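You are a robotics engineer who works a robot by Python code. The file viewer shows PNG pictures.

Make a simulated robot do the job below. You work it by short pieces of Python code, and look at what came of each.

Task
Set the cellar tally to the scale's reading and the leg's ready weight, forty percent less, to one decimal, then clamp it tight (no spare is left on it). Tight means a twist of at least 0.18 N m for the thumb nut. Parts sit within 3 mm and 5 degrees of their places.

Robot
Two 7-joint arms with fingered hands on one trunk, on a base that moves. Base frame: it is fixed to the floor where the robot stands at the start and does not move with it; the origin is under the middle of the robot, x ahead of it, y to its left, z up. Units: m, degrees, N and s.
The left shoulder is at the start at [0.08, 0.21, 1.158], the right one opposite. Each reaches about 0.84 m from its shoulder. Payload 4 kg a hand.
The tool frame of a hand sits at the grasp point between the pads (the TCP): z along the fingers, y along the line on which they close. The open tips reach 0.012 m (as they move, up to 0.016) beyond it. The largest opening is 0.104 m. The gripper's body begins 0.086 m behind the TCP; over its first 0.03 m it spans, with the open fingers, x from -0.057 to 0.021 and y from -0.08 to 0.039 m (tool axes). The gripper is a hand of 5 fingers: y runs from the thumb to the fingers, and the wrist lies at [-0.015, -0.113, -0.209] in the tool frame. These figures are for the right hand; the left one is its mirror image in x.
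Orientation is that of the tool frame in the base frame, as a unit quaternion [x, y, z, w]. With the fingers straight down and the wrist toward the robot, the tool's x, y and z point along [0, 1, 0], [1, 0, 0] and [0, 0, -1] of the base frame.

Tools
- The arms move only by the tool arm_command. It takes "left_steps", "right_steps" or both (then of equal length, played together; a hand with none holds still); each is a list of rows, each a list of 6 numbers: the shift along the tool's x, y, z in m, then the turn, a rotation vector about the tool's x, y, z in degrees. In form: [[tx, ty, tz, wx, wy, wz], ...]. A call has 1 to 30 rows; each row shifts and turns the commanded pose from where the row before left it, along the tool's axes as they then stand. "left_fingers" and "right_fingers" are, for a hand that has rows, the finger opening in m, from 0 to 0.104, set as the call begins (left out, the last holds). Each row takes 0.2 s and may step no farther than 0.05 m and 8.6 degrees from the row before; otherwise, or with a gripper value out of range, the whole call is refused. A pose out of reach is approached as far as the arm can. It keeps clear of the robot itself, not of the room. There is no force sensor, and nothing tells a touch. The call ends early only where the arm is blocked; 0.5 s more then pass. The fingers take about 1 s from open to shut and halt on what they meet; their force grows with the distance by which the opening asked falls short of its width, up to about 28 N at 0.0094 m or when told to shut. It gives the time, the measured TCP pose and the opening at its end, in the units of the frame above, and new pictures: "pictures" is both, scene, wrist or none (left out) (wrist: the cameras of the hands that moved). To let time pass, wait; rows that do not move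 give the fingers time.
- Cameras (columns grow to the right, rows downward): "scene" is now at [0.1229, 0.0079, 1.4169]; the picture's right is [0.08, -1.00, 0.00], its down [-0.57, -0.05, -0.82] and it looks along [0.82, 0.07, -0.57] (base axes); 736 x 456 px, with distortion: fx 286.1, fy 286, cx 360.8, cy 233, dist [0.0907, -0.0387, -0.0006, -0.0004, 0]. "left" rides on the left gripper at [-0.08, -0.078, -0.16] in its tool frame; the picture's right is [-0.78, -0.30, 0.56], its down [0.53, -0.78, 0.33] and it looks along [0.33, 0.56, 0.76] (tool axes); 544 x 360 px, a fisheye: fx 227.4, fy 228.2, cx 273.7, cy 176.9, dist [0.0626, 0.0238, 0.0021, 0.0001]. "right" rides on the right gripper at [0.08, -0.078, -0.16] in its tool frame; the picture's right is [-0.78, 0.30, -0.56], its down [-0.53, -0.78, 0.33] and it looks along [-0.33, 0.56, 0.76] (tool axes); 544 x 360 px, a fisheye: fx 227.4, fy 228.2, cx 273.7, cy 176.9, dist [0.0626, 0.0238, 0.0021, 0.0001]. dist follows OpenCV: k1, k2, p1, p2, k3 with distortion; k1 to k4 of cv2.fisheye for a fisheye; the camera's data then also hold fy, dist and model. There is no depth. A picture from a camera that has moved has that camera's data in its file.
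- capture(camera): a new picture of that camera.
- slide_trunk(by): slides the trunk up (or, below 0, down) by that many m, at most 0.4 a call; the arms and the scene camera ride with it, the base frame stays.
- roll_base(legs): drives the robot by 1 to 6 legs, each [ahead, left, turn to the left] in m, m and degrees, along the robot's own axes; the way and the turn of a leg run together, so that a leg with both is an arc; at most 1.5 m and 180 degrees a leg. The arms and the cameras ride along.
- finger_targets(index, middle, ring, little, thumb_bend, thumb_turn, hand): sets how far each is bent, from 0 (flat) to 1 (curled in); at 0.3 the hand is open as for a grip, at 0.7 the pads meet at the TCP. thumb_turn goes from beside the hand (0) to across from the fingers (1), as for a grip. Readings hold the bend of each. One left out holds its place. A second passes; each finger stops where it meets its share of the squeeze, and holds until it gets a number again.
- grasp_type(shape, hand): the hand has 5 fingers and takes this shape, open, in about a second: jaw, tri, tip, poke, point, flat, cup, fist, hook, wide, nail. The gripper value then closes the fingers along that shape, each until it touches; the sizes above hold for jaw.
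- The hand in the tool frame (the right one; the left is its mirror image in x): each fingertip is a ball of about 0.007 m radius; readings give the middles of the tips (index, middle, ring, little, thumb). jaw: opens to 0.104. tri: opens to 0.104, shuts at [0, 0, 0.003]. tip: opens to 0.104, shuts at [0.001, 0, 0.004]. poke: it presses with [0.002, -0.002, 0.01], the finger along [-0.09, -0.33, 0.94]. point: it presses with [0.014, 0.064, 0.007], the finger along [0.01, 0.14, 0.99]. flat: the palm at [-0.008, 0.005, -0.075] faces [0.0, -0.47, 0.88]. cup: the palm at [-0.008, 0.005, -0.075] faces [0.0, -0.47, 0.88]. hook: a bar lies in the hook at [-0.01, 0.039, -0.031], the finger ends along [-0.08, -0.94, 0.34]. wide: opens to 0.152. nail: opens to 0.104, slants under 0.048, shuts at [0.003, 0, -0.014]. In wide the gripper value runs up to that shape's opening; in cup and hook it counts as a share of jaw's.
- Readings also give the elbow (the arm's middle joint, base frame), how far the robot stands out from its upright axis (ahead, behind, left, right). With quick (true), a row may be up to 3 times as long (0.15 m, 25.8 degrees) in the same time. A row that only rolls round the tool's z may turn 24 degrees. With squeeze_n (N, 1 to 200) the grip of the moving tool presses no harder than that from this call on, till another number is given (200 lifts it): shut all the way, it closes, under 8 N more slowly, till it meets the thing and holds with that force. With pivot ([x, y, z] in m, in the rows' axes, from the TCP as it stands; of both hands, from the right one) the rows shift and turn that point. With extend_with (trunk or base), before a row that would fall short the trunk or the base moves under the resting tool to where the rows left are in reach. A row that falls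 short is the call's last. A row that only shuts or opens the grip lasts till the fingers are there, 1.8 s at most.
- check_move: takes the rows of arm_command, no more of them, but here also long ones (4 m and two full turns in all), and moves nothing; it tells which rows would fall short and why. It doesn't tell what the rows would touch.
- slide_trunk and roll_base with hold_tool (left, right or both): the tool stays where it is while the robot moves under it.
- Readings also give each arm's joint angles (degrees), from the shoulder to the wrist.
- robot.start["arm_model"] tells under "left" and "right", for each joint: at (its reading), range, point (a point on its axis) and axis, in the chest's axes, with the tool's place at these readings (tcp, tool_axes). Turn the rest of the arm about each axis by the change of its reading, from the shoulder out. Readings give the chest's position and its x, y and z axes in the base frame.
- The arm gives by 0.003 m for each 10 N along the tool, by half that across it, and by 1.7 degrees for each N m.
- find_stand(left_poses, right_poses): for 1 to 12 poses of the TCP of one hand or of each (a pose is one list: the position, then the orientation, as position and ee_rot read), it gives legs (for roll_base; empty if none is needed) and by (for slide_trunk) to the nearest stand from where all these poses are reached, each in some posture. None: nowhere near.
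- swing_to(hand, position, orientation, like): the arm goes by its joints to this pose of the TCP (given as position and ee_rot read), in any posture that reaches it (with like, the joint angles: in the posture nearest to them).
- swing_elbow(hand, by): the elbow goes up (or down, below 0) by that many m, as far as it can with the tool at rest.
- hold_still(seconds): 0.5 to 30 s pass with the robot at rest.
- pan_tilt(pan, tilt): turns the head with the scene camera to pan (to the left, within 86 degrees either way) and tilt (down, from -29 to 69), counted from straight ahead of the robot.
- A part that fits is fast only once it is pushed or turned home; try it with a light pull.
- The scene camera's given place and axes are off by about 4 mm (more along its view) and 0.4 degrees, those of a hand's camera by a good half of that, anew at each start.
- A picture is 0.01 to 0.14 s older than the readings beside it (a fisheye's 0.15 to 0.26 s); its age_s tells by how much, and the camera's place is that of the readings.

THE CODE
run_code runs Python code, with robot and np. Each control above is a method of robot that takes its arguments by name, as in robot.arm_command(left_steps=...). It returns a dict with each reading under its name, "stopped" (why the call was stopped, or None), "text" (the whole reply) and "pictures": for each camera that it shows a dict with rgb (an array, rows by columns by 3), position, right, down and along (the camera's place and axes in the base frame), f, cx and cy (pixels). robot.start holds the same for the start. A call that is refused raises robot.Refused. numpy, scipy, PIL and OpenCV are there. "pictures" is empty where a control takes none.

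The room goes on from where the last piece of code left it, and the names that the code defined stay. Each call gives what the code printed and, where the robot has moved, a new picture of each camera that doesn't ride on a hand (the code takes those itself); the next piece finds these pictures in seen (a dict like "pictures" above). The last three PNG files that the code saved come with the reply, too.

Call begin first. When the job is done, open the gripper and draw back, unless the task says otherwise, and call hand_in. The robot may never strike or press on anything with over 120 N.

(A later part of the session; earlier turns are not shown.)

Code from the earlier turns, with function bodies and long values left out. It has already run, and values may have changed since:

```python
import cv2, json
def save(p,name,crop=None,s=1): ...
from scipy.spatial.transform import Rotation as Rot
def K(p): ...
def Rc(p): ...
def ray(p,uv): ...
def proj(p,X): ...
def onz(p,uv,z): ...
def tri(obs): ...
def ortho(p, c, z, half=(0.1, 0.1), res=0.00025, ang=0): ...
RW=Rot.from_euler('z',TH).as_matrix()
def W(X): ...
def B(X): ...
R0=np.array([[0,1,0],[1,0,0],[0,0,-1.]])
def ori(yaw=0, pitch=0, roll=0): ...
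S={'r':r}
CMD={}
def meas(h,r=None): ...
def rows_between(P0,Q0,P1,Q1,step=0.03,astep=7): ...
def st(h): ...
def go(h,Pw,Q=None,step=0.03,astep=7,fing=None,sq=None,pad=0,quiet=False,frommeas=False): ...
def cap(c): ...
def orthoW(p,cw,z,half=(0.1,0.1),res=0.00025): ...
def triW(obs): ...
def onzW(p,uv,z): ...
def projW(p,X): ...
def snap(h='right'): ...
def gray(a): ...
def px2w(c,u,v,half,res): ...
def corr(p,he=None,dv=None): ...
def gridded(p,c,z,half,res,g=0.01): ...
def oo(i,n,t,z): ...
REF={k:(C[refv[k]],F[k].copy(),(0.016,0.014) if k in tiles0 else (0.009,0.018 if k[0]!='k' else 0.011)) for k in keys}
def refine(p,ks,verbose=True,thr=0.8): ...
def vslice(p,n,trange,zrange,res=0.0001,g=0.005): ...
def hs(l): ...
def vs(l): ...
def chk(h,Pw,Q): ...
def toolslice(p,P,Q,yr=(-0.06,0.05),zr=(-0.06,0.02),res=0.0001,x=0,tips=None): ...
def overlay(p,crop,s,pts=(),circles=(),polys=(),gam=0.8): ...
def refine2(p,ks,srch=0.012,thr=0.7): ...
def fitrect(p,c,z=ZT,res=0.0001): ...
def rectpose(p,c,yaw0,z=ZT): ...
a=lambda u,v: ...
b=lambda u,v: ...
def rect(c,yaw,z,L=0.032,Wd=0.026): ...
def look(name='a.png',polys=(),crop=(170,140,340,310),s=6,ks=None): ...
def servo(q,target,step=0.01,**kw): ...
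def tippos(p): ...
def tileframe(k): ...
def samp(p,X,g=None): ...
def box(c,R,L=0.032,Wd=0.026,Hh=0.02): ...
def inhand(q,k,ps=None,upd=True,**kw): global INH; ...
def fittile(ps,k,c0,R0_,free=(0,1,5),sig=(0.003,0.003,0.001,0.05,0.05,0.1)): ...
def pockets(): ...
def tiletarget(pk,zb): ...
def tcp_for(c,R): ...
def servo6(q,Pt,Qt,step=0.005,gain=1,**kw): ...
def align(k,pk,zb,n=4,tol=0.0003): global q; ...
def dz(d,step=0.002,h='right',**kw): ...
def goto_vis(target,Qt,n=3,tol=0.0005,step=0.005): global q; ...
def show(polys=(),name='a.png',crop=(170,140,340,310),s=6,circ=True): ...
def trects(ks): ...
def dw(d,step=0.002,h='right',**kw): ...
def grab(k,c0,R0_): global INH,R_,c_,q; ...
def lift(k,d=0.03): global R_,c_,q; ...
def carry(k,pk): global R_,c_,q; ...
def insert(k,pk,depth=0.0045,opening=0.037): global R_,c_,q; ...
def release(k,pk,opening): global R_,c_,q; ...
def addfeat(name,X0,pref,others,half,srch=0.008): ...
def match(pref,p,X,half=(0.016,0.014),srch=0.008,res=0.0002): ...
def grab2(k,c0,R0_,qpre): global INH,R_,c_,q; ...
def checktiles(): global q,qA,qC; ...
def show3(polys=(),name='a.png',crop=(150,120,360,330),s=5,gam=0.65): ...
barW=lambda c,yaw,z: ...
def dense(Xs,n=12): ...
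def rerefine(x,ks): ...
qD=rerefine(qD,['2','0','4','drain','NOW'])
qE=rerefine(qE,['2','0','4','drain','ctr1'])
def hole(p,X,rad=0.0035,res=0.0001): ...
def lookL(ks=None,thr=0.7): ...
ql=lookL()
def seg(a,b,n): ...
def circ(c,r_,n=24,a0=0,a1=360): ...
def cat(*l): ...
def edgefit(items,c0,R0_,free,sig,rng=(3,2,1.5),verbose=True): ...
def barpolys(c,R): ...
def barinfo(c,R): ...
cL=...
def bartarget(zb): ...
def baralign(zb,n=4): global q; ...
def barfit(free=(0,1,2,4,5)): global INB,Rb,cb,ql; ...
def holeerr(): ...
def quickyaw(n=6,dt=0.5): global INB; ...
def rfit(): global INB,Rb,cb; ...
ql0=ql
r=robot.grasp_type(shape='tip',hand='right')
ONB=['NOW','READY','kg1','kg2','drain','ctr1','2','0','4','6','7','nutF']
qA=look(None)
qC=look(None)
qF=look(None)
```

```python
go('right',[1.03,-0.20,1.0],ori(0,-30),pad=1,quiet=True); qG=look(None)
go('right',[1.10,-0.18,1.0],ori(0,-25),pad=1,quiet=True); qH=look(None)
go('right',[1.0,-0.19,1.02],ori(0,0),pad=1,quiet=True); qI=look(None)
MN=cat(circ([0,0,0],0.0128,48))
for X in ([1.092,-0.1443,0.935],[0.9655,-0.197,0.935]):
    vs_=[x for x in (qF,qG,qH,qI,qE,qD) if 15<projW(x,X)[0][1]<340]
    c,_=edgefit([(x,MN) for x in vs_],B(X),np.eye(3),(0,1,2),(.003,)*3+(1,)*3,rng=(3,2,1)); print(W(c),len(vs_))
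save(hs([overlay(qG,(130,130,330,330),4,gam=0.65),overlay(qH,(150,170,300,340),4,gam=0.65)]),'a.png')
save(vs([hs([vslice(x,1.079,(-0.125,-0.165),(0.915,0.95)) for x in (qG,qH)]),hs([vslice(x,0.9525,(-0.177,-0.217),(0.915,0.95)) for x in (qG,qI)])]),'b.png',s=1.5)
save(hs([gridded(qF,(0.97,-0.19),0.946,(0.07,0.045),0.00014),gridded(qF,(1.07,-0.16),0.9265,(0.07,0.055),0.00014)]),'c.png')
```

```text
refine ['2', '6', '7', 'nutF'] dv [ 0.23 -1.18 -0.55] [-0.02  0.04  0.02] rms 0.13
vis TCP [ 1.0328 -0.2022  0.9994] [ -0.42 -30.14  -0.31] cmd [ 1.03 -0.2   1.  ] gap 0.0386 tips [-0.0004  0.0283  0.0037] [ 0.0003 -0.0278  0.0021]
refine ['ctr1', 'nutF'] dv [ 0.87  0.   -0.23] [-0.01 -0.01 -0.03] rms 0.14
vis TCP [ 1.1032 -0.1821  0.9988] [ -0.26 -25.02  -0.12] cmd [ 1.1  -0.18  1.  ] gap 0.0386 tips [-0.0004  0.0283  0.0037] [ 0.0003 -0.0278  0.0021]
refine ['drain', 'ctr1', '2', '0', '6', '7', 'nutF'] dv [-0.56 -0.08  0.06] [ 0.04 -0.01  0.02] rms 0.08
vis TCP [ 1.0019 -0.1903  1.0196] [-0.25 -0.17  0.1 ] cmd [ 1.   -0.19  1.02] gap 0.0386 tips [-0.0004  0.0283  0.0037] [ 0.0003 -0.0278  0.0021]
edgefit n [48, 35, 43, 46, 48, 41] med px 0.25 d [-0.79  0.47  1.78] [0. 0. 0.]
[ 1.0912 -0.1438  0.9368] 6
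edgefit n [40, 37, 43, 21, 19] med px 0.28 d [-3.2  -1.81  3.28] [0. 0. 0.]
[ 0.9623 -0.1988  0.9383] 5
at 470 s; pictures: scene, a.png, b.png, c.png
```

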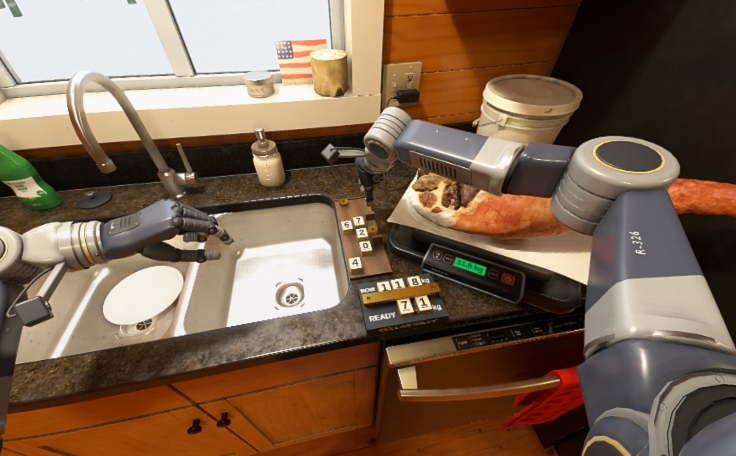

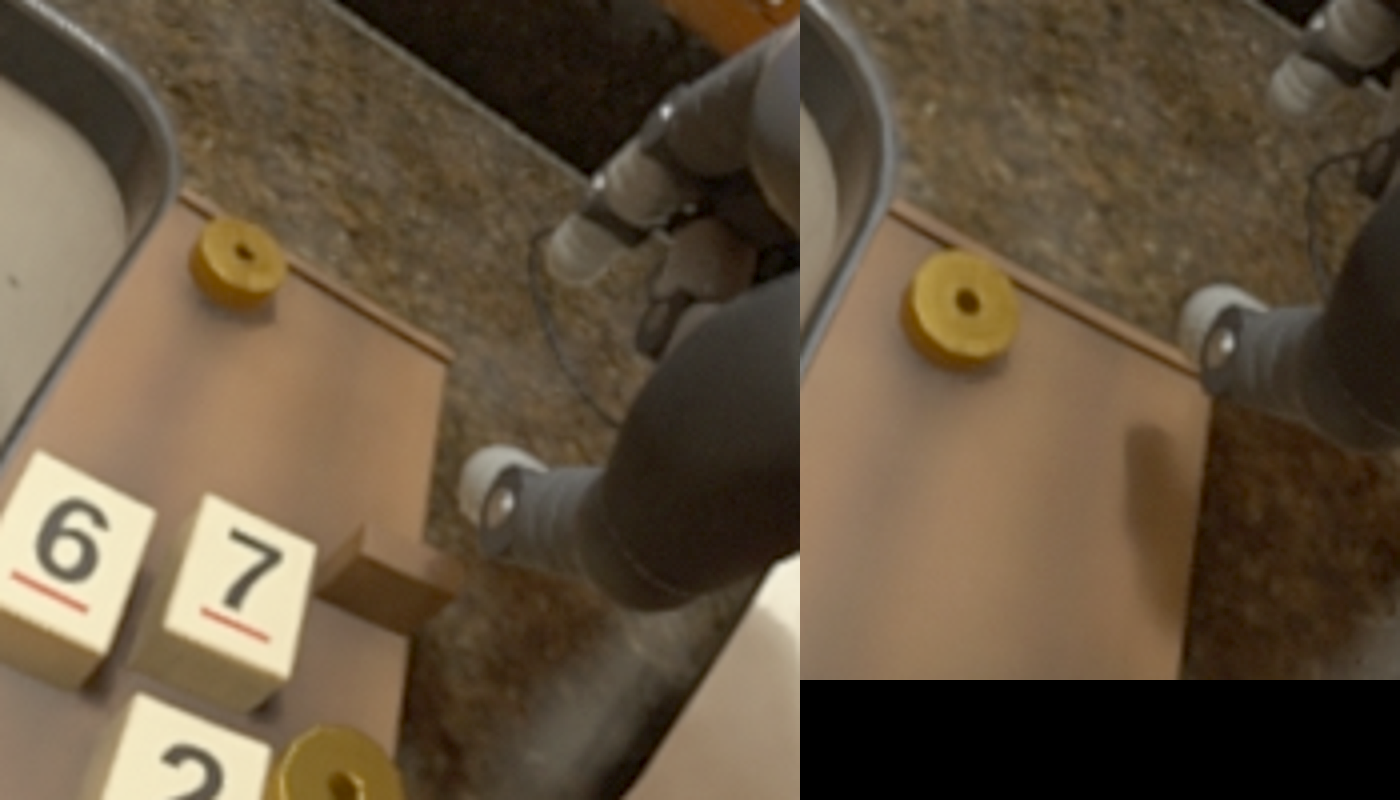

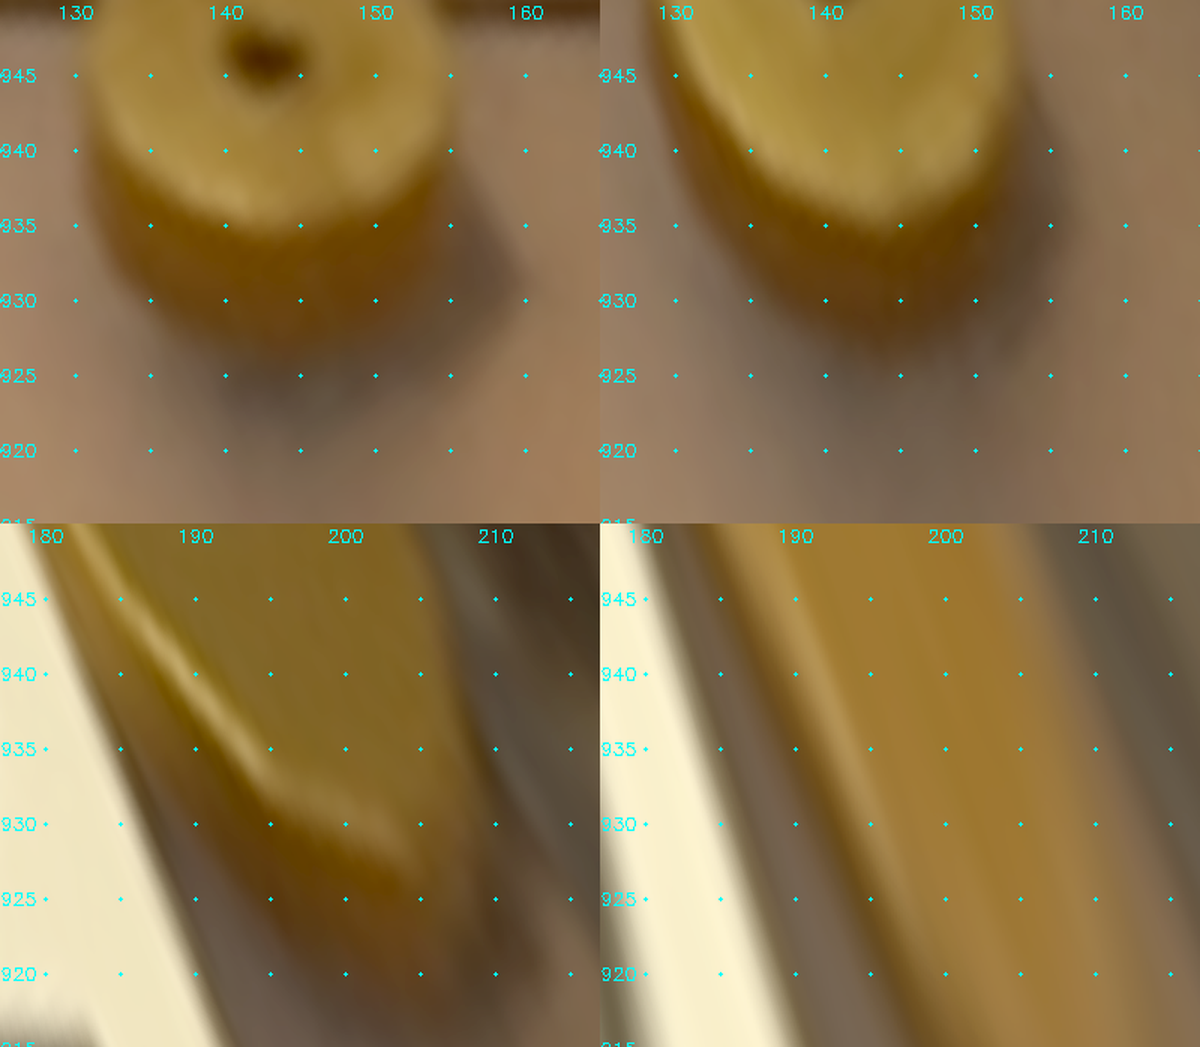

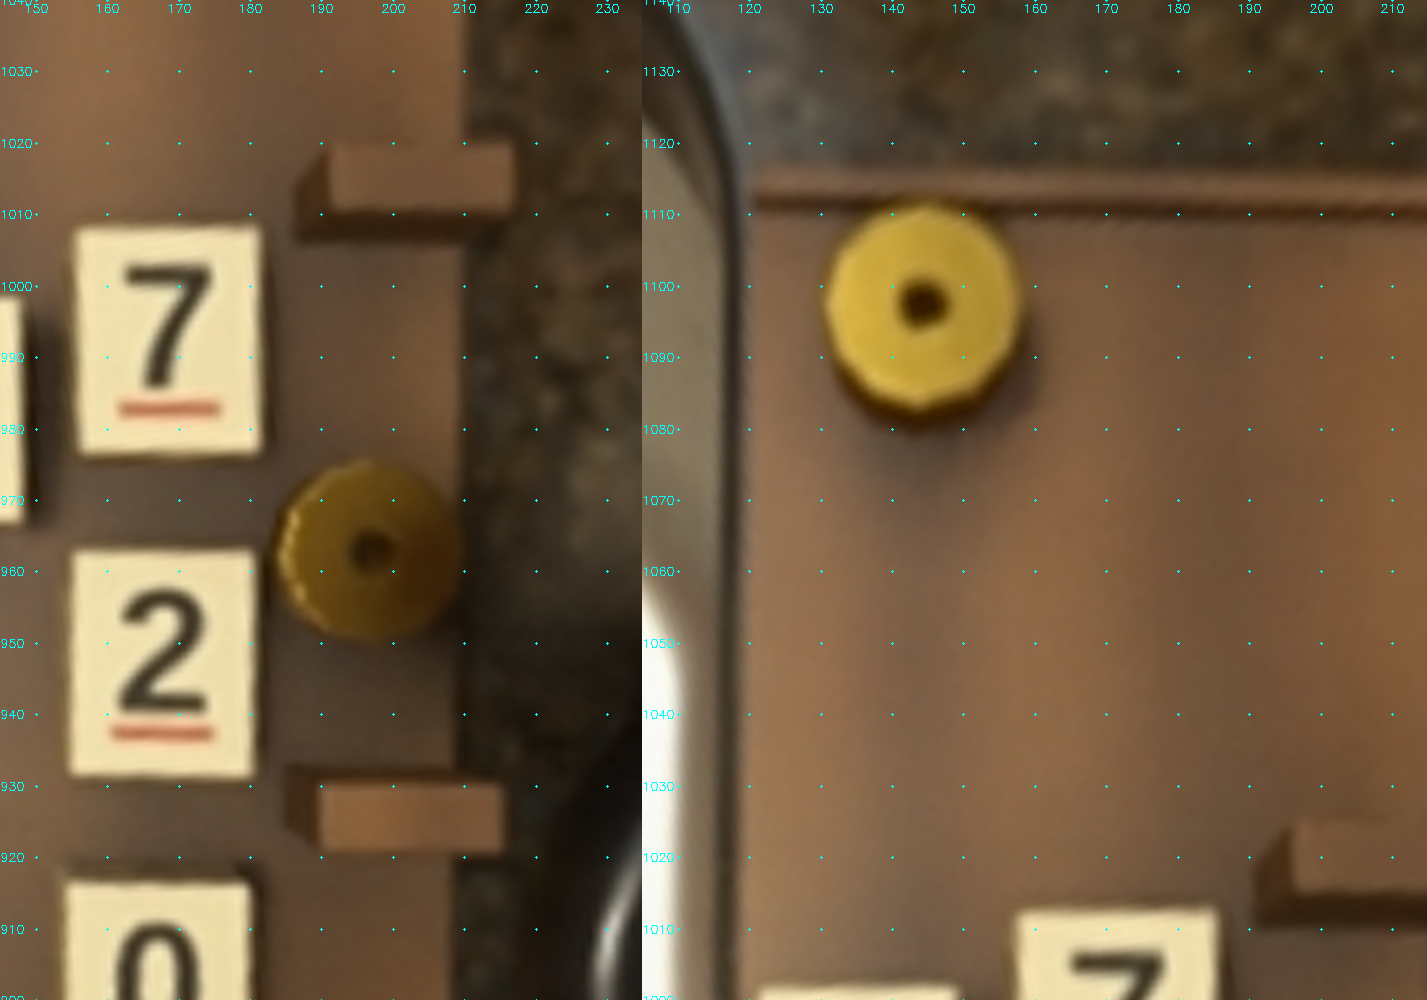

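```python
r=robot.grasp_type(shape='tri',hand='right'); S['r']=r
go('right',None,fing=0.034,pad=2,quiet=True)
go('right',[1.085,-0.144,0.995],ori(0),pad=1,quiet=True)
go('right',[1.085,-0.144,0.965],step=0.01,pad=1); q=look(None); print(q['tips'])
NUT=np.array([1.0912,-0.1439,0.9375])
def nutpolys(c,R=np.eye(3)): return [c+circ([0,0,0],0.013,36)[0]@R.T,c+circ([0,0,0],0.003,18)[0]@R.T]
goto_vis([1.0865,-0.1439,0.951],ori(0),tol=0.0007)
show3(nutpolys(B(NUT)),crop=(170,140,340,310),s=6)
```

```text
right t 475.8 W [ 1.0872 -0.1435  0.9657] yaw/.. [-0.2 -0.2  0.1] gap 0.0331 J [1.2, 84.8, -90.9, 22.1, 72.5, -50.5, 27.8] stopped None
refine ['ctr1', '7'] dv [ 1.02 -1.66  0.62] [ 0.   -0.03 -0.06] rms 0.22
vis TCP [ 1.0883 -0.1453  0.9654] [-0.27 -0.17  0.12] cmd [ 1.085 -0.144  0.965] gap 0.0331 tips [0.0093 0.024  0.0039] [ 0.0007 -0.0253  0.0029]
[[ 0.0093  0.024   0.0039]
 [-0.0091  0.0243  0.0037]
 [-0.025  -0.0069 -0.0561]
 [-0.0361 -0.0077 -0.0612]
 [ 0.0007 -0.0253  0.0029]]
refine ['ctr1', 'nutF'] dv [ 0.63 -2.3   0.11] [-0.   -0.01 -0.03] rms 0.14
vis TCP [ 1.0868 -0.144   0.9506] [-0.29 -0.11  0.09] cmd [ 1.0832 -0.1426  0.9506] gap 0.0331 tips [0.0093 0.024  0.0039] [ 0.0007 -0.0253  0.0029]
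at 478 s; pictures: scene, a.png
```

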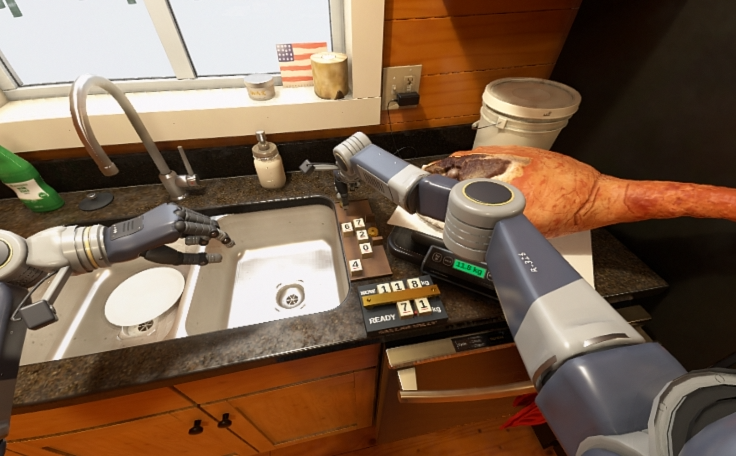

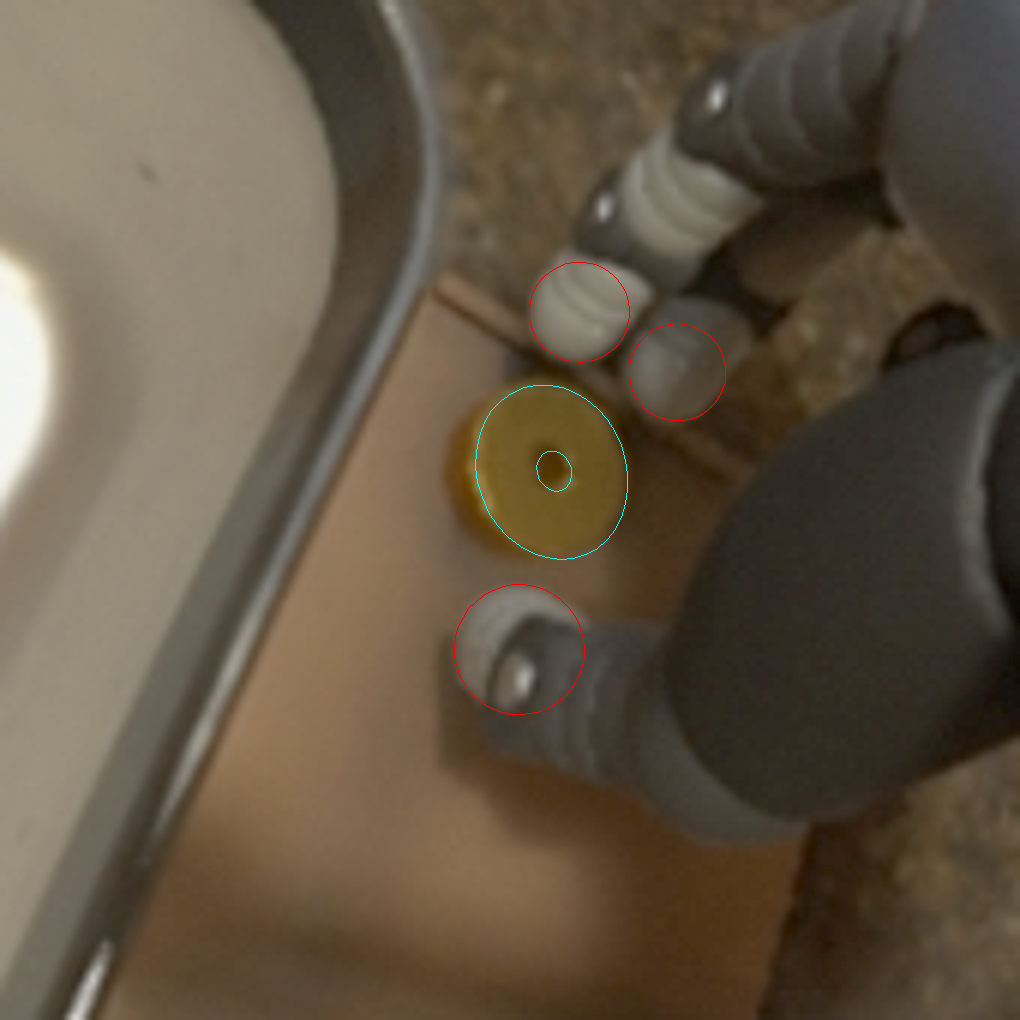

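```python
ONB=[k for k in ONB if k!='nutF']
dz(-0.0105,step=0.003); dw([-0.0065,0,-0.004],step=0.0015)
q=look(None); P,Q=tippos(q)
MNR=cat(circ([0,0,0],0.0128,48),circ([0,0,0],0.003,16))
cn,_=edgefit([(q,MNR)],np.r_[(P+0.0055*Q[:,1])[:2],0.9375],np.eye(3),(0,1),(.003,)*3+(1,)*3,rng=(3,2,1)); print(W(cn))
show3(nutpolys(cn),crop=(170,140,340,310),s=6)
```

```text
refine ['ctr1', '7'] dv [ 0.06 -0.86 -0.28] [ 0.   -0.02 -0.06] rms 0.09
vis TCP [ 1.0793 -0.1443  0.9362] [-0.34 -0.24  0.16] cmd [ 1.0767 -0.1426  0.9361] gap 0.0332 tips [0.0093 0.024  0.0039] [ 0.0007 -0.0253  0.0029]
edgefit n [58] med px 0.42 d [-0.3   1.75  0.  ] [0. 0. 0.]
[ 1.0845 -0.1426  0.9375]
at 481 s; pictures: scene, a.png
```

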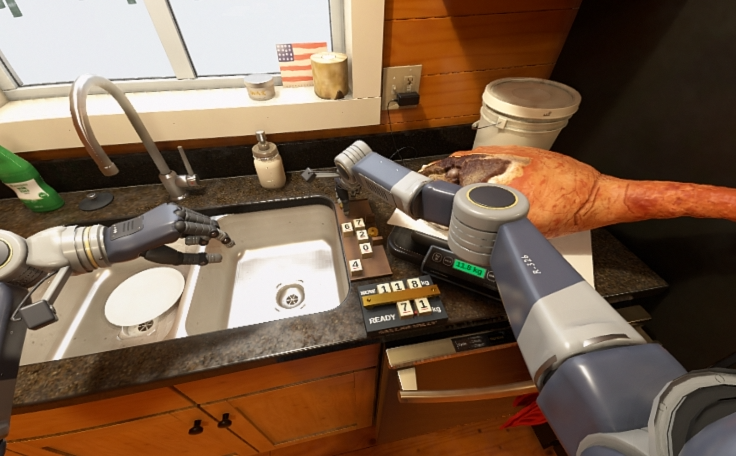

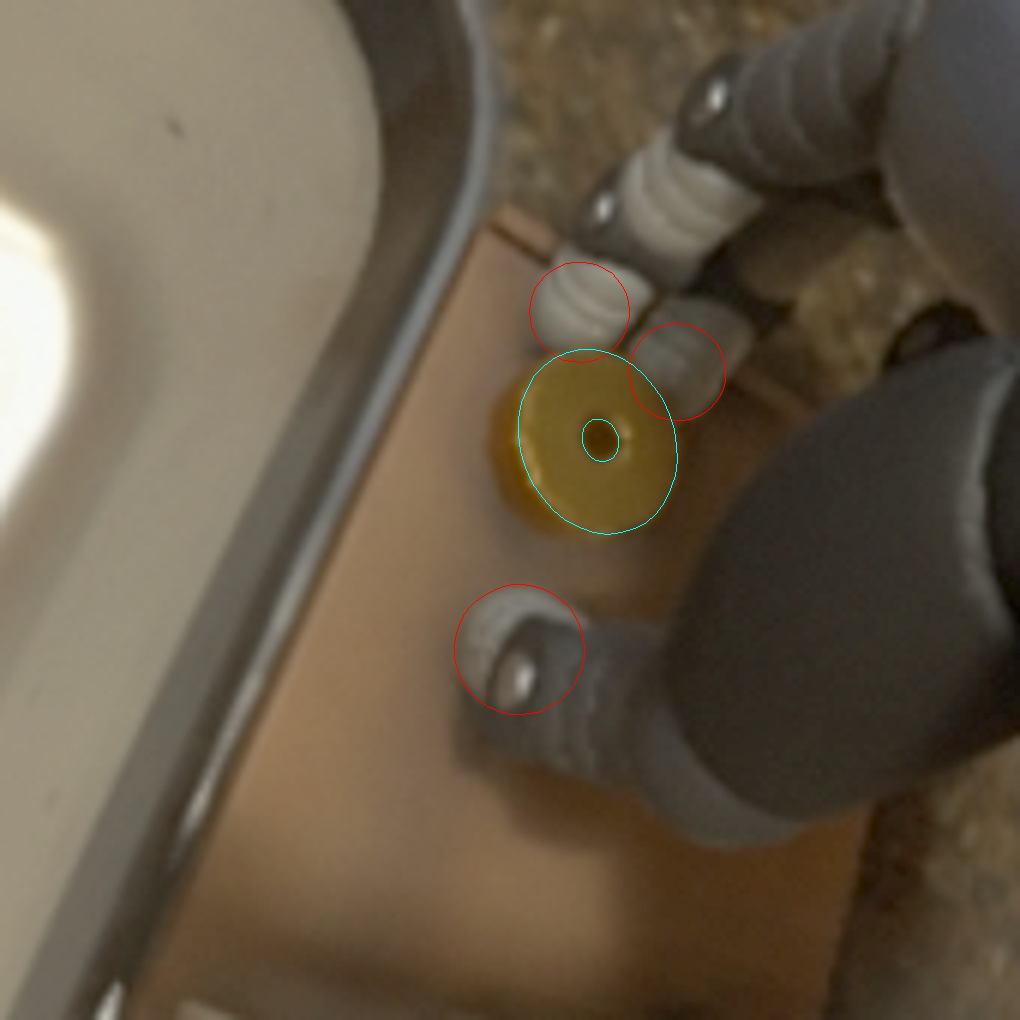

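```python
dw([0.0015,0.0013,0]); q=look(None)
go('right',None,fing=0.0,sq=6,pad=2)
p=snap(); q=dict(q); q['rgb']=p['rgb']; q['tips']=p['tips']; print(p['tips']); P,Q=tippos(q); qn0=q
cn,_=edgefit([(q,MNR)],np.r_[(P+0.001*Q[:,1])[:2],0.9375],np.eye(3),(0,1),(.003,)*3+(1,)*3,rng=(3,2,1)); print(W(cn))
INN=(Q.T@(cn-P),Q.T@RW); print(INN[0])
show3(nutpolys(cn),crop=(200,160,310,270),s=7)
dz(0.004,step=0.001); q1=look(None); print(q1['tips'])
dz(0.012,step=0.003); q=look(None); print(q['tips'])
save(hs([overlay(x,(200,160,310,270),4,gam=0.65) for x in (qn0,q1,q)]),'b.png')
```

```text
refine ['ctr1'] dv [ 0.2  -1.73  0.48] [ 0.   -0.01 -0.01] rms 0.04
vis TCP [ 1.0816 -0.1429  0.9361] [-0.23 -0.19  0.11] cmd [ 1.0782 -0.1413  0.9361] gap 0.0332 tips [0.0093 0.024  0.0039] [ 0.0007 -0.0253  0.0029]
right t 483.8 W [ 1.0808 -0.1413  0.9363] yaw/.. [-0.2 -0.2  0.1] gap 0.0193 J [2.0, 81.9, -91.5, 24.2, 69.8, -48.3, 30.8] stopped None
[[ 0.0093  0.0159  0.0038]
 [-0.0087  0.0164  0.004 ]
 [-0.0252 -0.0059 -0.064 ]
 [-0.0359 -0.0063 -0.0695]
 [ 0.0003 -0.0182  0.003 ]]
edgefit n [54] med px 0.37 d [-1.45  0.26  0.  ] [0. 0. 0.]
[ 1.0812 -0.1426  0.9375]
[ 0.0003 -0.0004 -0.0014]
refine ['ctr1', '7'] dv [ 0.5  -0.09 -0.12] [ 0.01 -0.04 -0.15] rms 0.21
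vis TCP [ 1.0808 -0.1426  0.9407] [-0.35 -0.17  0.07] cmd [ 1.0782 -0.1413  0.9401] gap 0.0194 tips [0.0093 0.0159 0.0038] [ 0.0013 -0.0176  0.0029]
[[ 0.0093  0.0159  0.0038]
 [-0.0087  0.0164  0.004 ]
 [-0.0251 -0.0042 -0.0665]
 [-0.0365 -0.0048 -0.0713]
 [ 0.0013 -0.0176  0.0029]]
refine ['drain', 'ctr1', '6', '7'] dv [ 0.23 -1.01 -0.68] [ 0.02 -0.   -0.07] rms 0.09
vis TCP [ 1.081  -0.1431  0.9521] [-0.28 -0.22  0.12] cmd [ 1.0782 -0.1413  0.9521] gap 0.0188 tips [0.0093 0.0159 0.0038] [-0.0002 -0.018   0.0027]
[[ 0.0093  0.0159  0.0038]
 [-0.0087  0.0164  0.004 ]
 [-0.0251 -0.0042 -0.0665]
 [-0.0365 -0.0048 -0.0713]
 [-0.0002 -0.018   0.0027]]
at 488 s; pictures: scene, a.png, b.png
```

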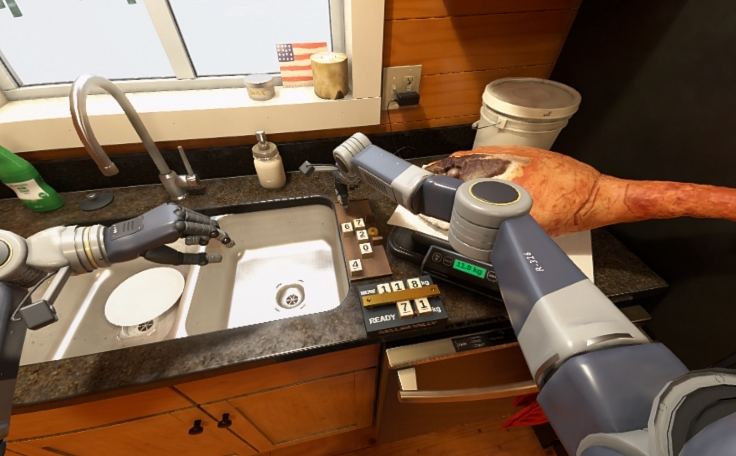

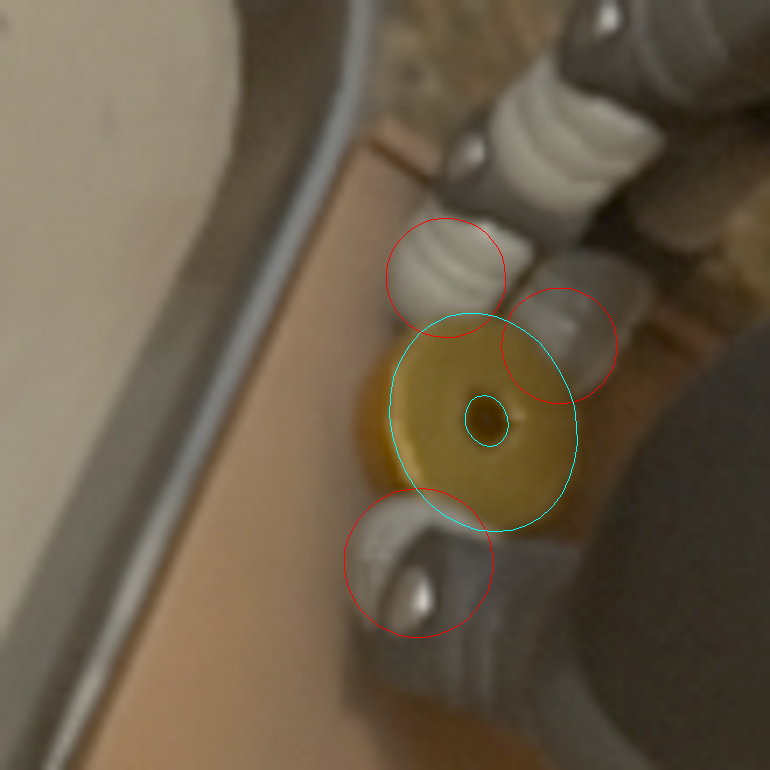

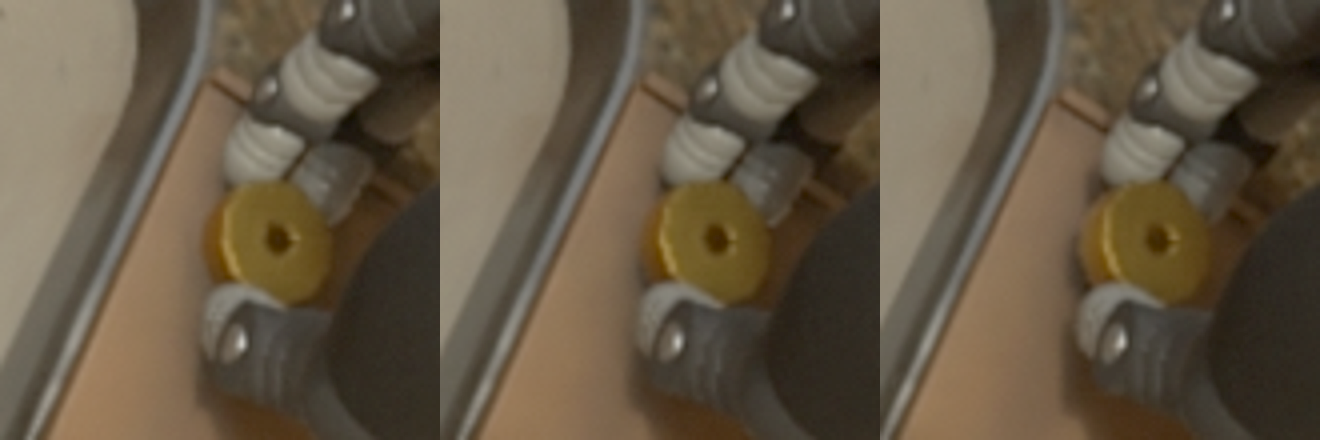

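```python
go('right',[1.06,-0.165,0.975],step=0.008,quiet=True)
go('right',[1.04,-0.168,0.99],step=0.008,quiet=True)
go('right',[0.80,-0.168,0.995],step=0.015,quiet=True)
go('right',[0.7445,-0.14,0.993],step=0.01,pad=1)
q=look(None); print(q['tips'])
go('left',[0.835,0.0,1.04],ori(-88,-55,0),quiet=True)
go('left',[0.835,-0.09,1.0],ori(-90,-60,0),step=0.02,pad=1)
ONB=['NOW','READY','kg1','kg2','drain','2','0','4','6','7']
ql=lookL(); save(ql,'a.png',s=2)
uv=projW(ql,[0.746,-0.14,0.975])[0].astype(int)
save(hs([overlay(ql,(uv[0]-40,uv[1]-45,uv[0]+40,uv[1]+45),9,gam=0.6),overlay(q,(200,160,310,270),6,gam=0.65)]),'b.png')
```

```text
right t 497.2 W [ 0.7473 -0.1397  0.9926] yaw/.. [ 0.1 -0.1 -0.1] gap 0.0192 J [36.1, 92.6, -97.6, 122.1, 50.7, -81.3, 91.6] stopped None
refine ['READY', '2', '4', '6', '7'] dv [-0.47 -0.3  -0.44] [ 0.    0.01 -0.06] rms 0.06
vis TCP [ 0.7477 -0.1388  0.9926] [-0.02  0.14 -0.06] cmd [ 0.7445 -0.14    0.993 ] gap 0.0193 tips [0.0093 0.0159 0.0038] [ 0.0002 -0.0186  0.0037]
[[ 0.0093  0.0159  0.0038]
 [-0.0087  0.0164  0.004 ]
 [-0.0247 -0.0049 -0.0631]
 [-0.0372 -0.0061 -0.0676]
 [ 0.0002 -0.0186  0.0037]]
left t 500.2 W [ 0.8365 -0.0904  0.9996] yaw/.. [-89.7  -0.1 -59.9] gap 0.0207 J [24.0, 41.2, -50.3, 60.5, 127.8, -71.9, -92.5] stopped None
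L ['NOW', 'READY', '4'] [-1.1398  1.0347 -1.5304] [0.0232 0.0157 0.0274] 0.14
at 501 s; pictures: scene, a.png, b.png
```

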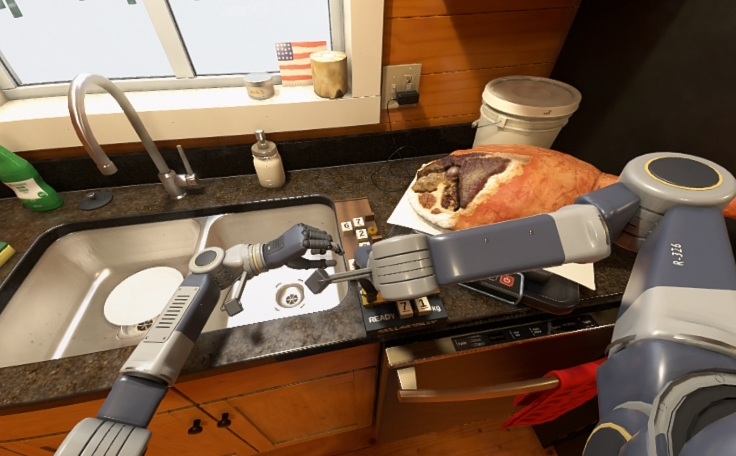

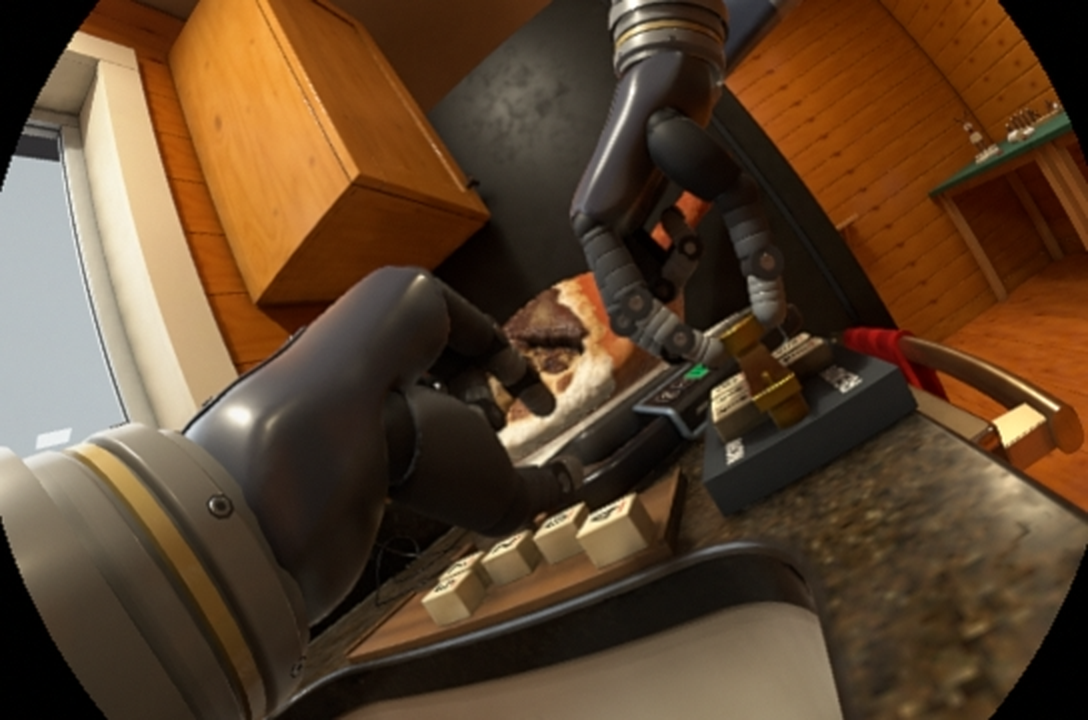

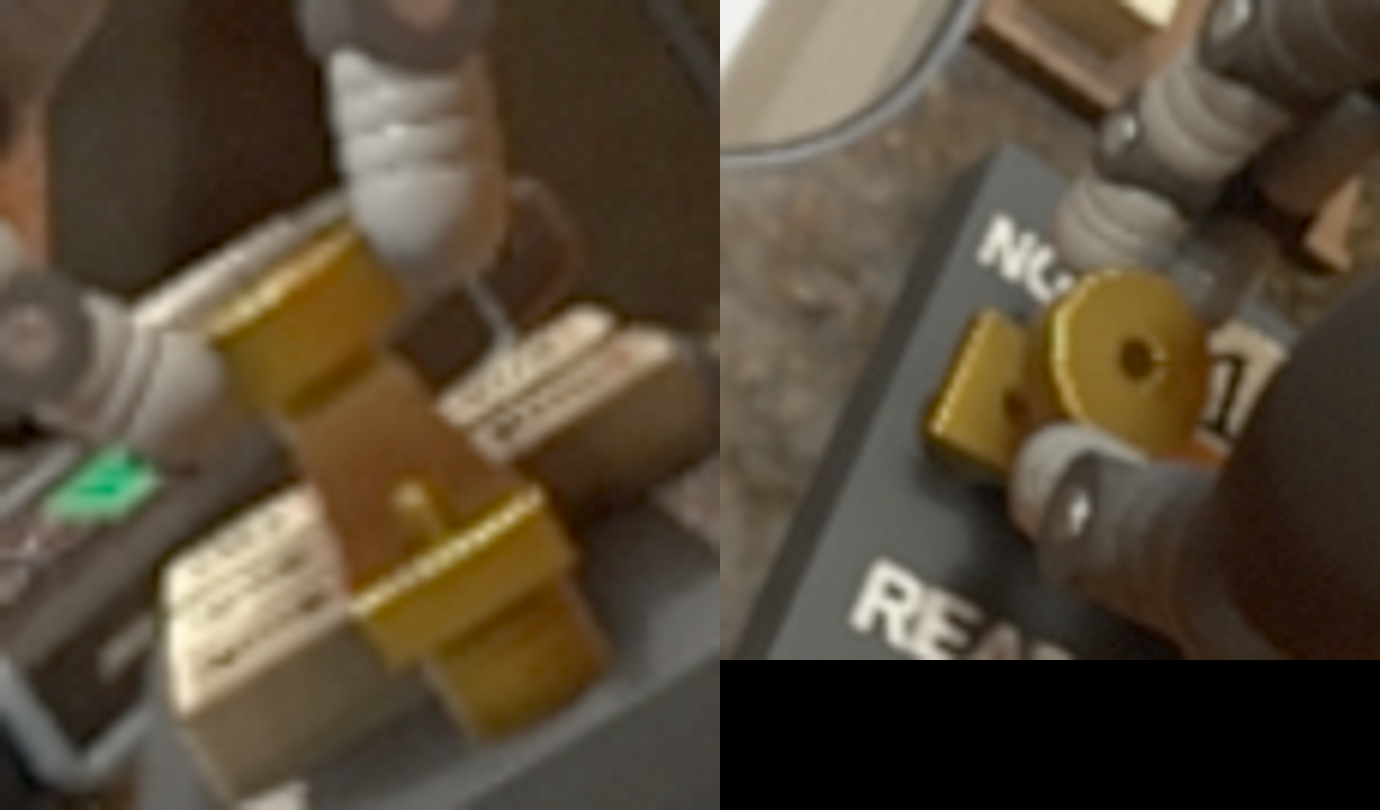

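```python
def tslice(p,t,nrange,zrange,res=0.0001,g=0.005,gam=0.6,polys=()):
    H=int((zrange[1]-zrange[0])/res);Wd=int((nrange[1]-nrange[0])/res)
    v,u=np.mgrid[0:H,0:Wd]
    X=np.stack([nrange[1]-u*res,np.full(v.shape,t),zrange[1]-v*res],-1)
    m=projW(p,X.reshape(-1,3)).reshape(H,Wd,2).astype(np.float32)
    im=cv2.remap(p['rgb'],m[...,0],m[...,1],cv2.INTER_CUBIC); im=(255*(im/255.)**gam).astype(np.uint8)
    for z in np.arange(np.ceil(zrange[0]/g)*g,zrange[1],g):
        vv=int(round((zrange[1]-z)/res)); cv2.putText(im,'%d'%round(z*1000),(0,vv+4),0,0.4,(0,255,255),1)
        for n in np.arange(np.ceil(nrange[0]/g)*g,nrange[1],g): cv2.circle(im,(int(round((nrange[1]-n)/res)),vv),1,(0,255,255),-1)
    for n in np.arange(np.ceil(nrange[0]/.01)*.01,nrange[1],.01): cv2.putText(im,'%d'%round(n*1000),(int(round((nrange[1]-n)/res))-12,12),0,0.4,(0,255,255),1)
    pw=W(p['position'])
    for Xs in polys:
        Xw=W(Xs); s=(t-pw[1])/(Xw[:,1]-pw[1]); Y=pw+(Xw-pw)*s[:,None]
        cv2.polylines(im,[np.round(np.c_[(nrange[1]-Y[:,0])/res,(zrange[1]-Y[:,2])/res]).astype(np.int32)],True,(0,255,0),1)
    return im
print(W(ql['position']))
P,Q=tippos(q); cn,_=edgefit([(q,MNR)],P+Q@INN[0],np.eye(3),(0,1),(.003,)*3+(1,)*3,rng=(3,2,1)); print(W(cn),Q.T@(cn-P))
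def nutpolys3(c): return [c+circ([0,0,0],0.013,36)[0],c+circ([0,0,-0.010],0.013,36)[0],c+circ([0,0,-0.014],0.008,36)[0]]
studp=lambda c:[c+circ([0,0,0.0147],0.0027)[0],c+circ([0,0,0.0082],0.0033)[0]]
save(hs([tslice(ql,-0.139,(0.715,0.78),(0.935,1.01)),tslice(ql,-0.139,(0.715,0.78),(0.935,1.01),polys=nutpolys3(cn)+studp(cL))]),'a.png')
```

```text
[0.7536 0.0876 1.0095]
edgefit n [50] med px 0.18 d [0.12 0.52 0.  ] [0. 0. 0.]
[ 0.7474 -0.138   0.994 ] [ 0.0008 -0.0003 -0.0014]
at 501 s; pictures: a.png
```

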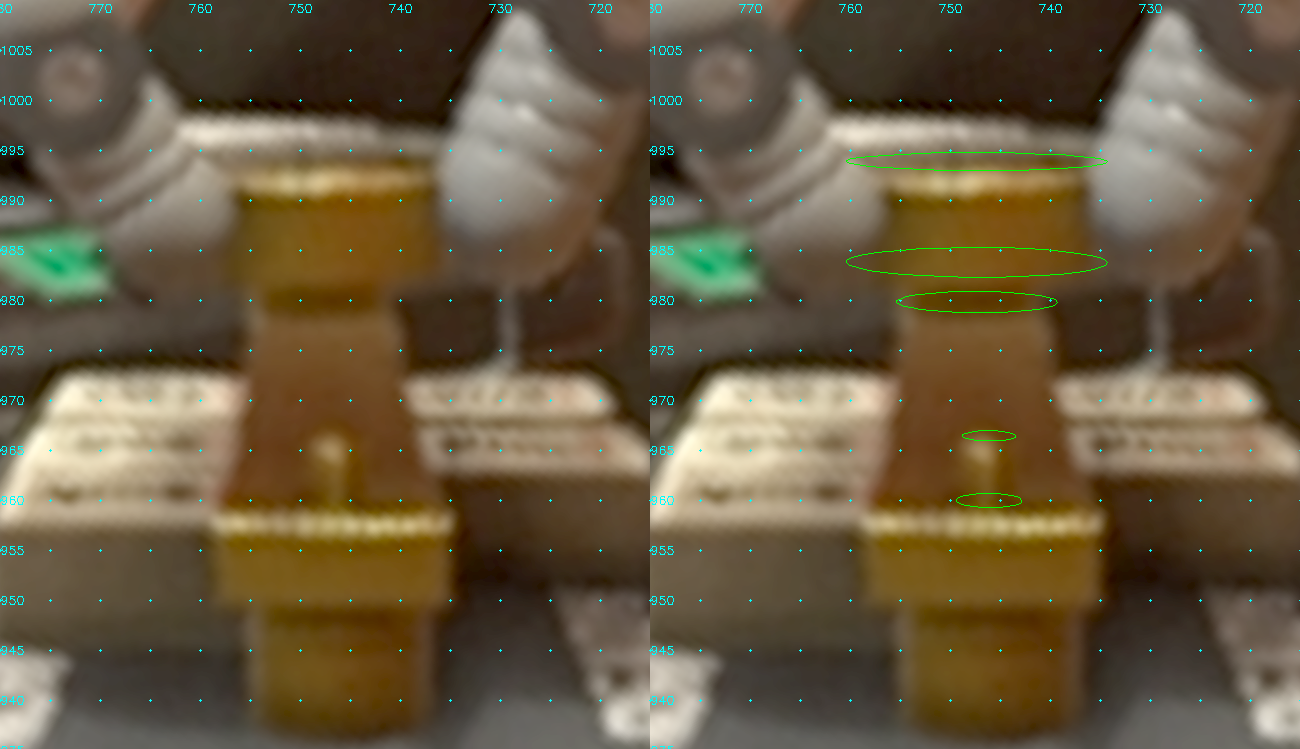

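```python
go('left',[0.835,-0.03,1.0],step=0.02,quiet=True)
INN=(np.array([0.0005,-0.0003,-0.0008]),INN[1])
REF['P3t']=(qA,np.array([0.772,-0.2456,0.9521]),(0.010,0.013)); REF['P1t']=(qA,np.array([0.772,-0.1788,0.9521]),(0.010,0.013)); REF['P2t']=(qA,np.array([0.772,-0.2088,0.9521]),(0.010,0.013))
REF['P4t']=(qA,np.array([0.7175,-0.2081,0.9521]),(0.012,0.013)); REF['P5t']=(qA,np.array([0.717,-0.245,0.9521]),(0.012,0.013))
ONB=['NOW','READY','kg1','kg2','drain','2','0','4','6','7','P1t','P2t','P3t','P4t','P5t']
SL=np.array([0.7460,-0.1399]); SR=np.array([0.7435,-0.2756])
def nutfit(q,rng=(3,2,1)):
    P,Q=tippos(q); cn,_=edgefit([(q,MNR)],P+Q@INN[0],np.eye(3),(0,1),(.003,)*3+(1,)*3,rng=rng,verbose=False)
    return cn,Q.T@(cn-P)
DRY=[]
for y in (45,90,120,90,60,30,0,-30,-60,-80):
    r=go('right',[0.7435,-0.1405,0.993],ori(y),astep=8,pad=1,quiet=True); q=refine(snap(),ONB,verbose=False); cn,ih=nutfit(q)
    P,Q=tippos(q); DRY.append((y,W(P)-W(CMD['right'][0])))
    print(y,'vis-cmd',(DRY[-1][1]*1000).round(1),'meas-cmd',(W(meas('right')[0]-CMD['right'][0])*1000).round(1),'nut in hand',(ih*1000).round(1),S['r']['right_joint angles'],S['r']['right_finger_gap'])
    if S['r']['right_finger_gap']<0.012 or r['stopped']: break
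```

```text
45 vis-cmd [ 4.   0.9 -0.7] meas-cmd [ 2.   1.7 -1.1] nut in hand [ 0.4 -0.3 -0.8] [52.2, 94.6, -99.3, 117.8, 72.2, -45.4, 29.1] 0.019
90 vis-cmd [ 3.8  1.7 -0.6] meas-cmd [ 2.3  1.4 -1.5] nut in hand [ 0.2 -0.8 -0.8] [49.0, 85.8, -91.4, 99.3, 111.4, -61.1, -46.2] 0.0187
120 vis-cmd [ 3.1  1.9 -0.8] meas-cmd [2.4 1.6 0.2] nut in hand [ 0.4 -0.7 -0.8] [38.9, 83.4, -88.2, 85.3, 119.2, -81.1, -76.1] 0.0187
90 vis-cmd [ 4.4  2.2 -0.4] meas-cmd [ 2.9  1.2 -0.6] nut in hand [ 0.4 -0.3 -0.8] [48.9, 85.7, -91.5, 99.1, 111.6, -61.2, -46.6] 0.0187
60 vis-cmd [ 3.5  1.  -0.7] meas-cmd [ 2.5  0.4 -1.2] nut in hand [-0.  -0.1 -0.8] [52.9, 94.8, -98.8, 112.4, 91.7, -42.8, -0.9] 0.0188
30 vis-cmd [ 3.3 -0.  -0.6] meas-cmd [ 3.2 -1.  -1.1] nut in hand [ 0.1 -0.2 -0.8] [48.4, 98.2, -100.5, 121.7, 60.2, -52.0, 56.6] 0.0188
0 vis-cmd [ 3.7 -0.  -1. ] meas-cmd [ 2.6  0.2 -0.3] nut in hand [ 0.5 -0.6 -0.8] [35.8, 96.5, -99.2, 122.7, 52.3, -79.0, 94.3] 0.0188
-30 vis-cmd [ 2.9  0.2 -0.8] meas-cmd [2.7 1.1 0.2] nut in hand [-0.6 -0.6 -0.8] [22.5, 92.6, -97.9, 115.0, 57.4, -101.8, 121.6] 0.0188
-60 vis-cmd [ 1.9  0.9 -0.9] meas-cmd [ 1.5  1.4 -0.4] nut in hand [ 0.3 -0.6 -0.8] [11.4, 102.0, -104.9, 102.3, 79.5, -104.8, 148.6] 0.0188
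-80 vis-cmd [ 1.4  1.5 -0.7] meas-cmd [ 1.5  1.5 -0.4] nut in hand [-0.6  0.4 -0.8] [6.5, 104.8, -109.8, 92.9, 92.9, -105.3, 161.9] 0.0188
at 520 s; pictures: scene
```

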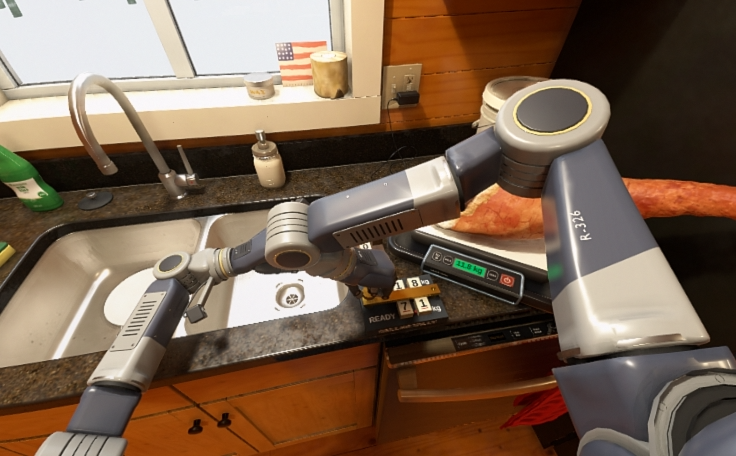

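```python
YS=[-80,-60,-30,0,30,60,90,120]; OFN=np.array([1.4,1.9,2.9,3.5,3.5,3.7,4.0,3.2])/1000; OFT=np.array([1.5,0.9,0.2,0,0.2,1.0,1.9,1.9])/1000
def off(y): return np.array([np.interp(y,YS,OFN),np.interp(y,YS,OFT),0])
def yawof(Q): return Rot.from_matrix(RW.T@Q@R0.T).as_euler('zyx',degrees=True)[0]
go('right',[0.7435,-0.1405,0.993],ori(20),astep=8,quiet=True)
go('right',[0.742,-0.1418,0.990],ori(115),astep=8,pad=1,quiet=True)
def nutalign(Sx,ztcp,n=4,tol=0.00035):
    global q,cn
    q=look(None)
    for i in range(n):
        cn,ih=nutfit(q); P,Q=tippos(q); e=np.r_[Sx-W(cn)[:2],ztcp-P[2]]
        print('nut err',(e*1000).round(2),'ih',(ih*1000).round(1))
        if np.linalg.norm(e[:2])<tol and abs(e[2])<0.0007: return True
        dw(e*(1 if i==0 else 0.8),step=0.003); q=look(None)
    cn,ih=nutfit(q); print('final',(Sx-W(cn)[:2])*1000); return False
nutalign(SL,0.981)
ql=lookL()
save(hs([overlay(q,(200,160,310,270),6,polys=nutpolys3(cn)[:1]+[cn+circ([0,0,0],0.003)[0]],gam=0.65),tslice(ql,-0.14,(0.715,0.78),(0.935,1.0),polys=nutpolys3(cn)+studp(cL))]),'a.png')
```

```text
refine ['READY', 'kg2', '4', 'P1t', 'P2t', 'P3t', 'P4t', 'P5t'] dv [-0.2   0.81  0.29] [-0.   -0.02 -0.01] rms 0.1
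vis TCP [ 0.7454 -0.1393  0.9892] [114.53  -0.07   0.16] cmd [ 0.742  -0.1418  0.99  ] gap 0.0199 tips [0.0086 0.0153 0.004 ] [ 0.0014 -0.0186  0.0031]
nut err [-0.32  0.2  -8.22] ih [-0.6 -1.1 -0.8]
refine ['READY', 'kg2', '4', 'P1t', 'P2t', 'P3t', 'P4t', 'P5t'] dv [0.47 2.11 1.1 ] [-0.   -0.03  0.08] rms 0.12
vis TCP [ 0.7454 -0.1397  0.9807] [114.42  -0.02   0.08] cmd [ 0.7417 -0.1416  0.9818] gap 0.0196 tips [0.0086 0.0153 0.004 ] [ 0.0007 -0.0185  0.0024]
nut err [-0.03  0.94  0.33] ih [-0.1 -1.3 -0.8]
refine ['READY', 'kg2', '4', 'P1t', 'P2t', 'P3t', 'P4t', 'P5t'] dv [1.32 0.2  0.12] [-0.02 -0.01 -0.01] rms 0.13
vis TCP [ 0.7454 -0.1395  0.981 ] [114.47  -0.1    0.21] cmd [ 0.7417 -0.1408  0.982 ] gap 0.0194 tips [0.0086 0.0153 0.004 ] [ 0.0008 -0.0186  0.0029]
nut err [0.18 0.95 0.01] ih [ 0.2 -1.4 -0.8]
refine ['READY', 'kg2', '4', 'P1t', 'P2t', 'P3t', 'P4t', 'P5t'] dv [1.78 1.08 0.39] [-0.01 -0.02 -0.02] rms 0.11
vis TCP [ 0.7457 -0.1387  0.9812] [114.48  -0.09   0.17] cmd [ 0.7418 -0.1401  0.982 ] gap 0.0185 tips [0.0086 0.0153 0.004 ] [ 0.0003 -0.0184  0.0023]
nut err [-0.23 -0.08 -0.18] ih [-0.  -1.3 -0.8]
Traceback (most recent call last):
  File "code72", line 15, in lookL
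    s=least_squares(f,dv,loss='soft_l1',x_scale=0.001); dv=s.x
  File "code72", line 14, in <lambda>
    f=lambda d:np.r_[np.ravel((projW(corr(pp,np.zeros(6),d),[o[1] for o in ob])-np.array([o[2] for o in ob]))/0.15),d[:3]/0.002,d[3:]/0.004]
                               ~~~~~^^^^^^^^^^^^^^^^^^^^^^^^^^^^^^^^^^^^^^^^^^^
  File "code5", line 48, in projW
    def projW(p,X): return proj(p,B(X))
                                  ~^^^
  File "code5", line 5, in B
    def B(X): return np.array(X,float)@RW.T    # work->base
                     ~~~~~~~~~~~~~~~~~^~~~~
ValueError: matmul: Input operand 1 has a mismatch in its core dimension 0, with gufunc signature (n?,k),(k,m?)->(n?,m?) (size 3 is different from 0)
at 530 s; pictures: scene
```

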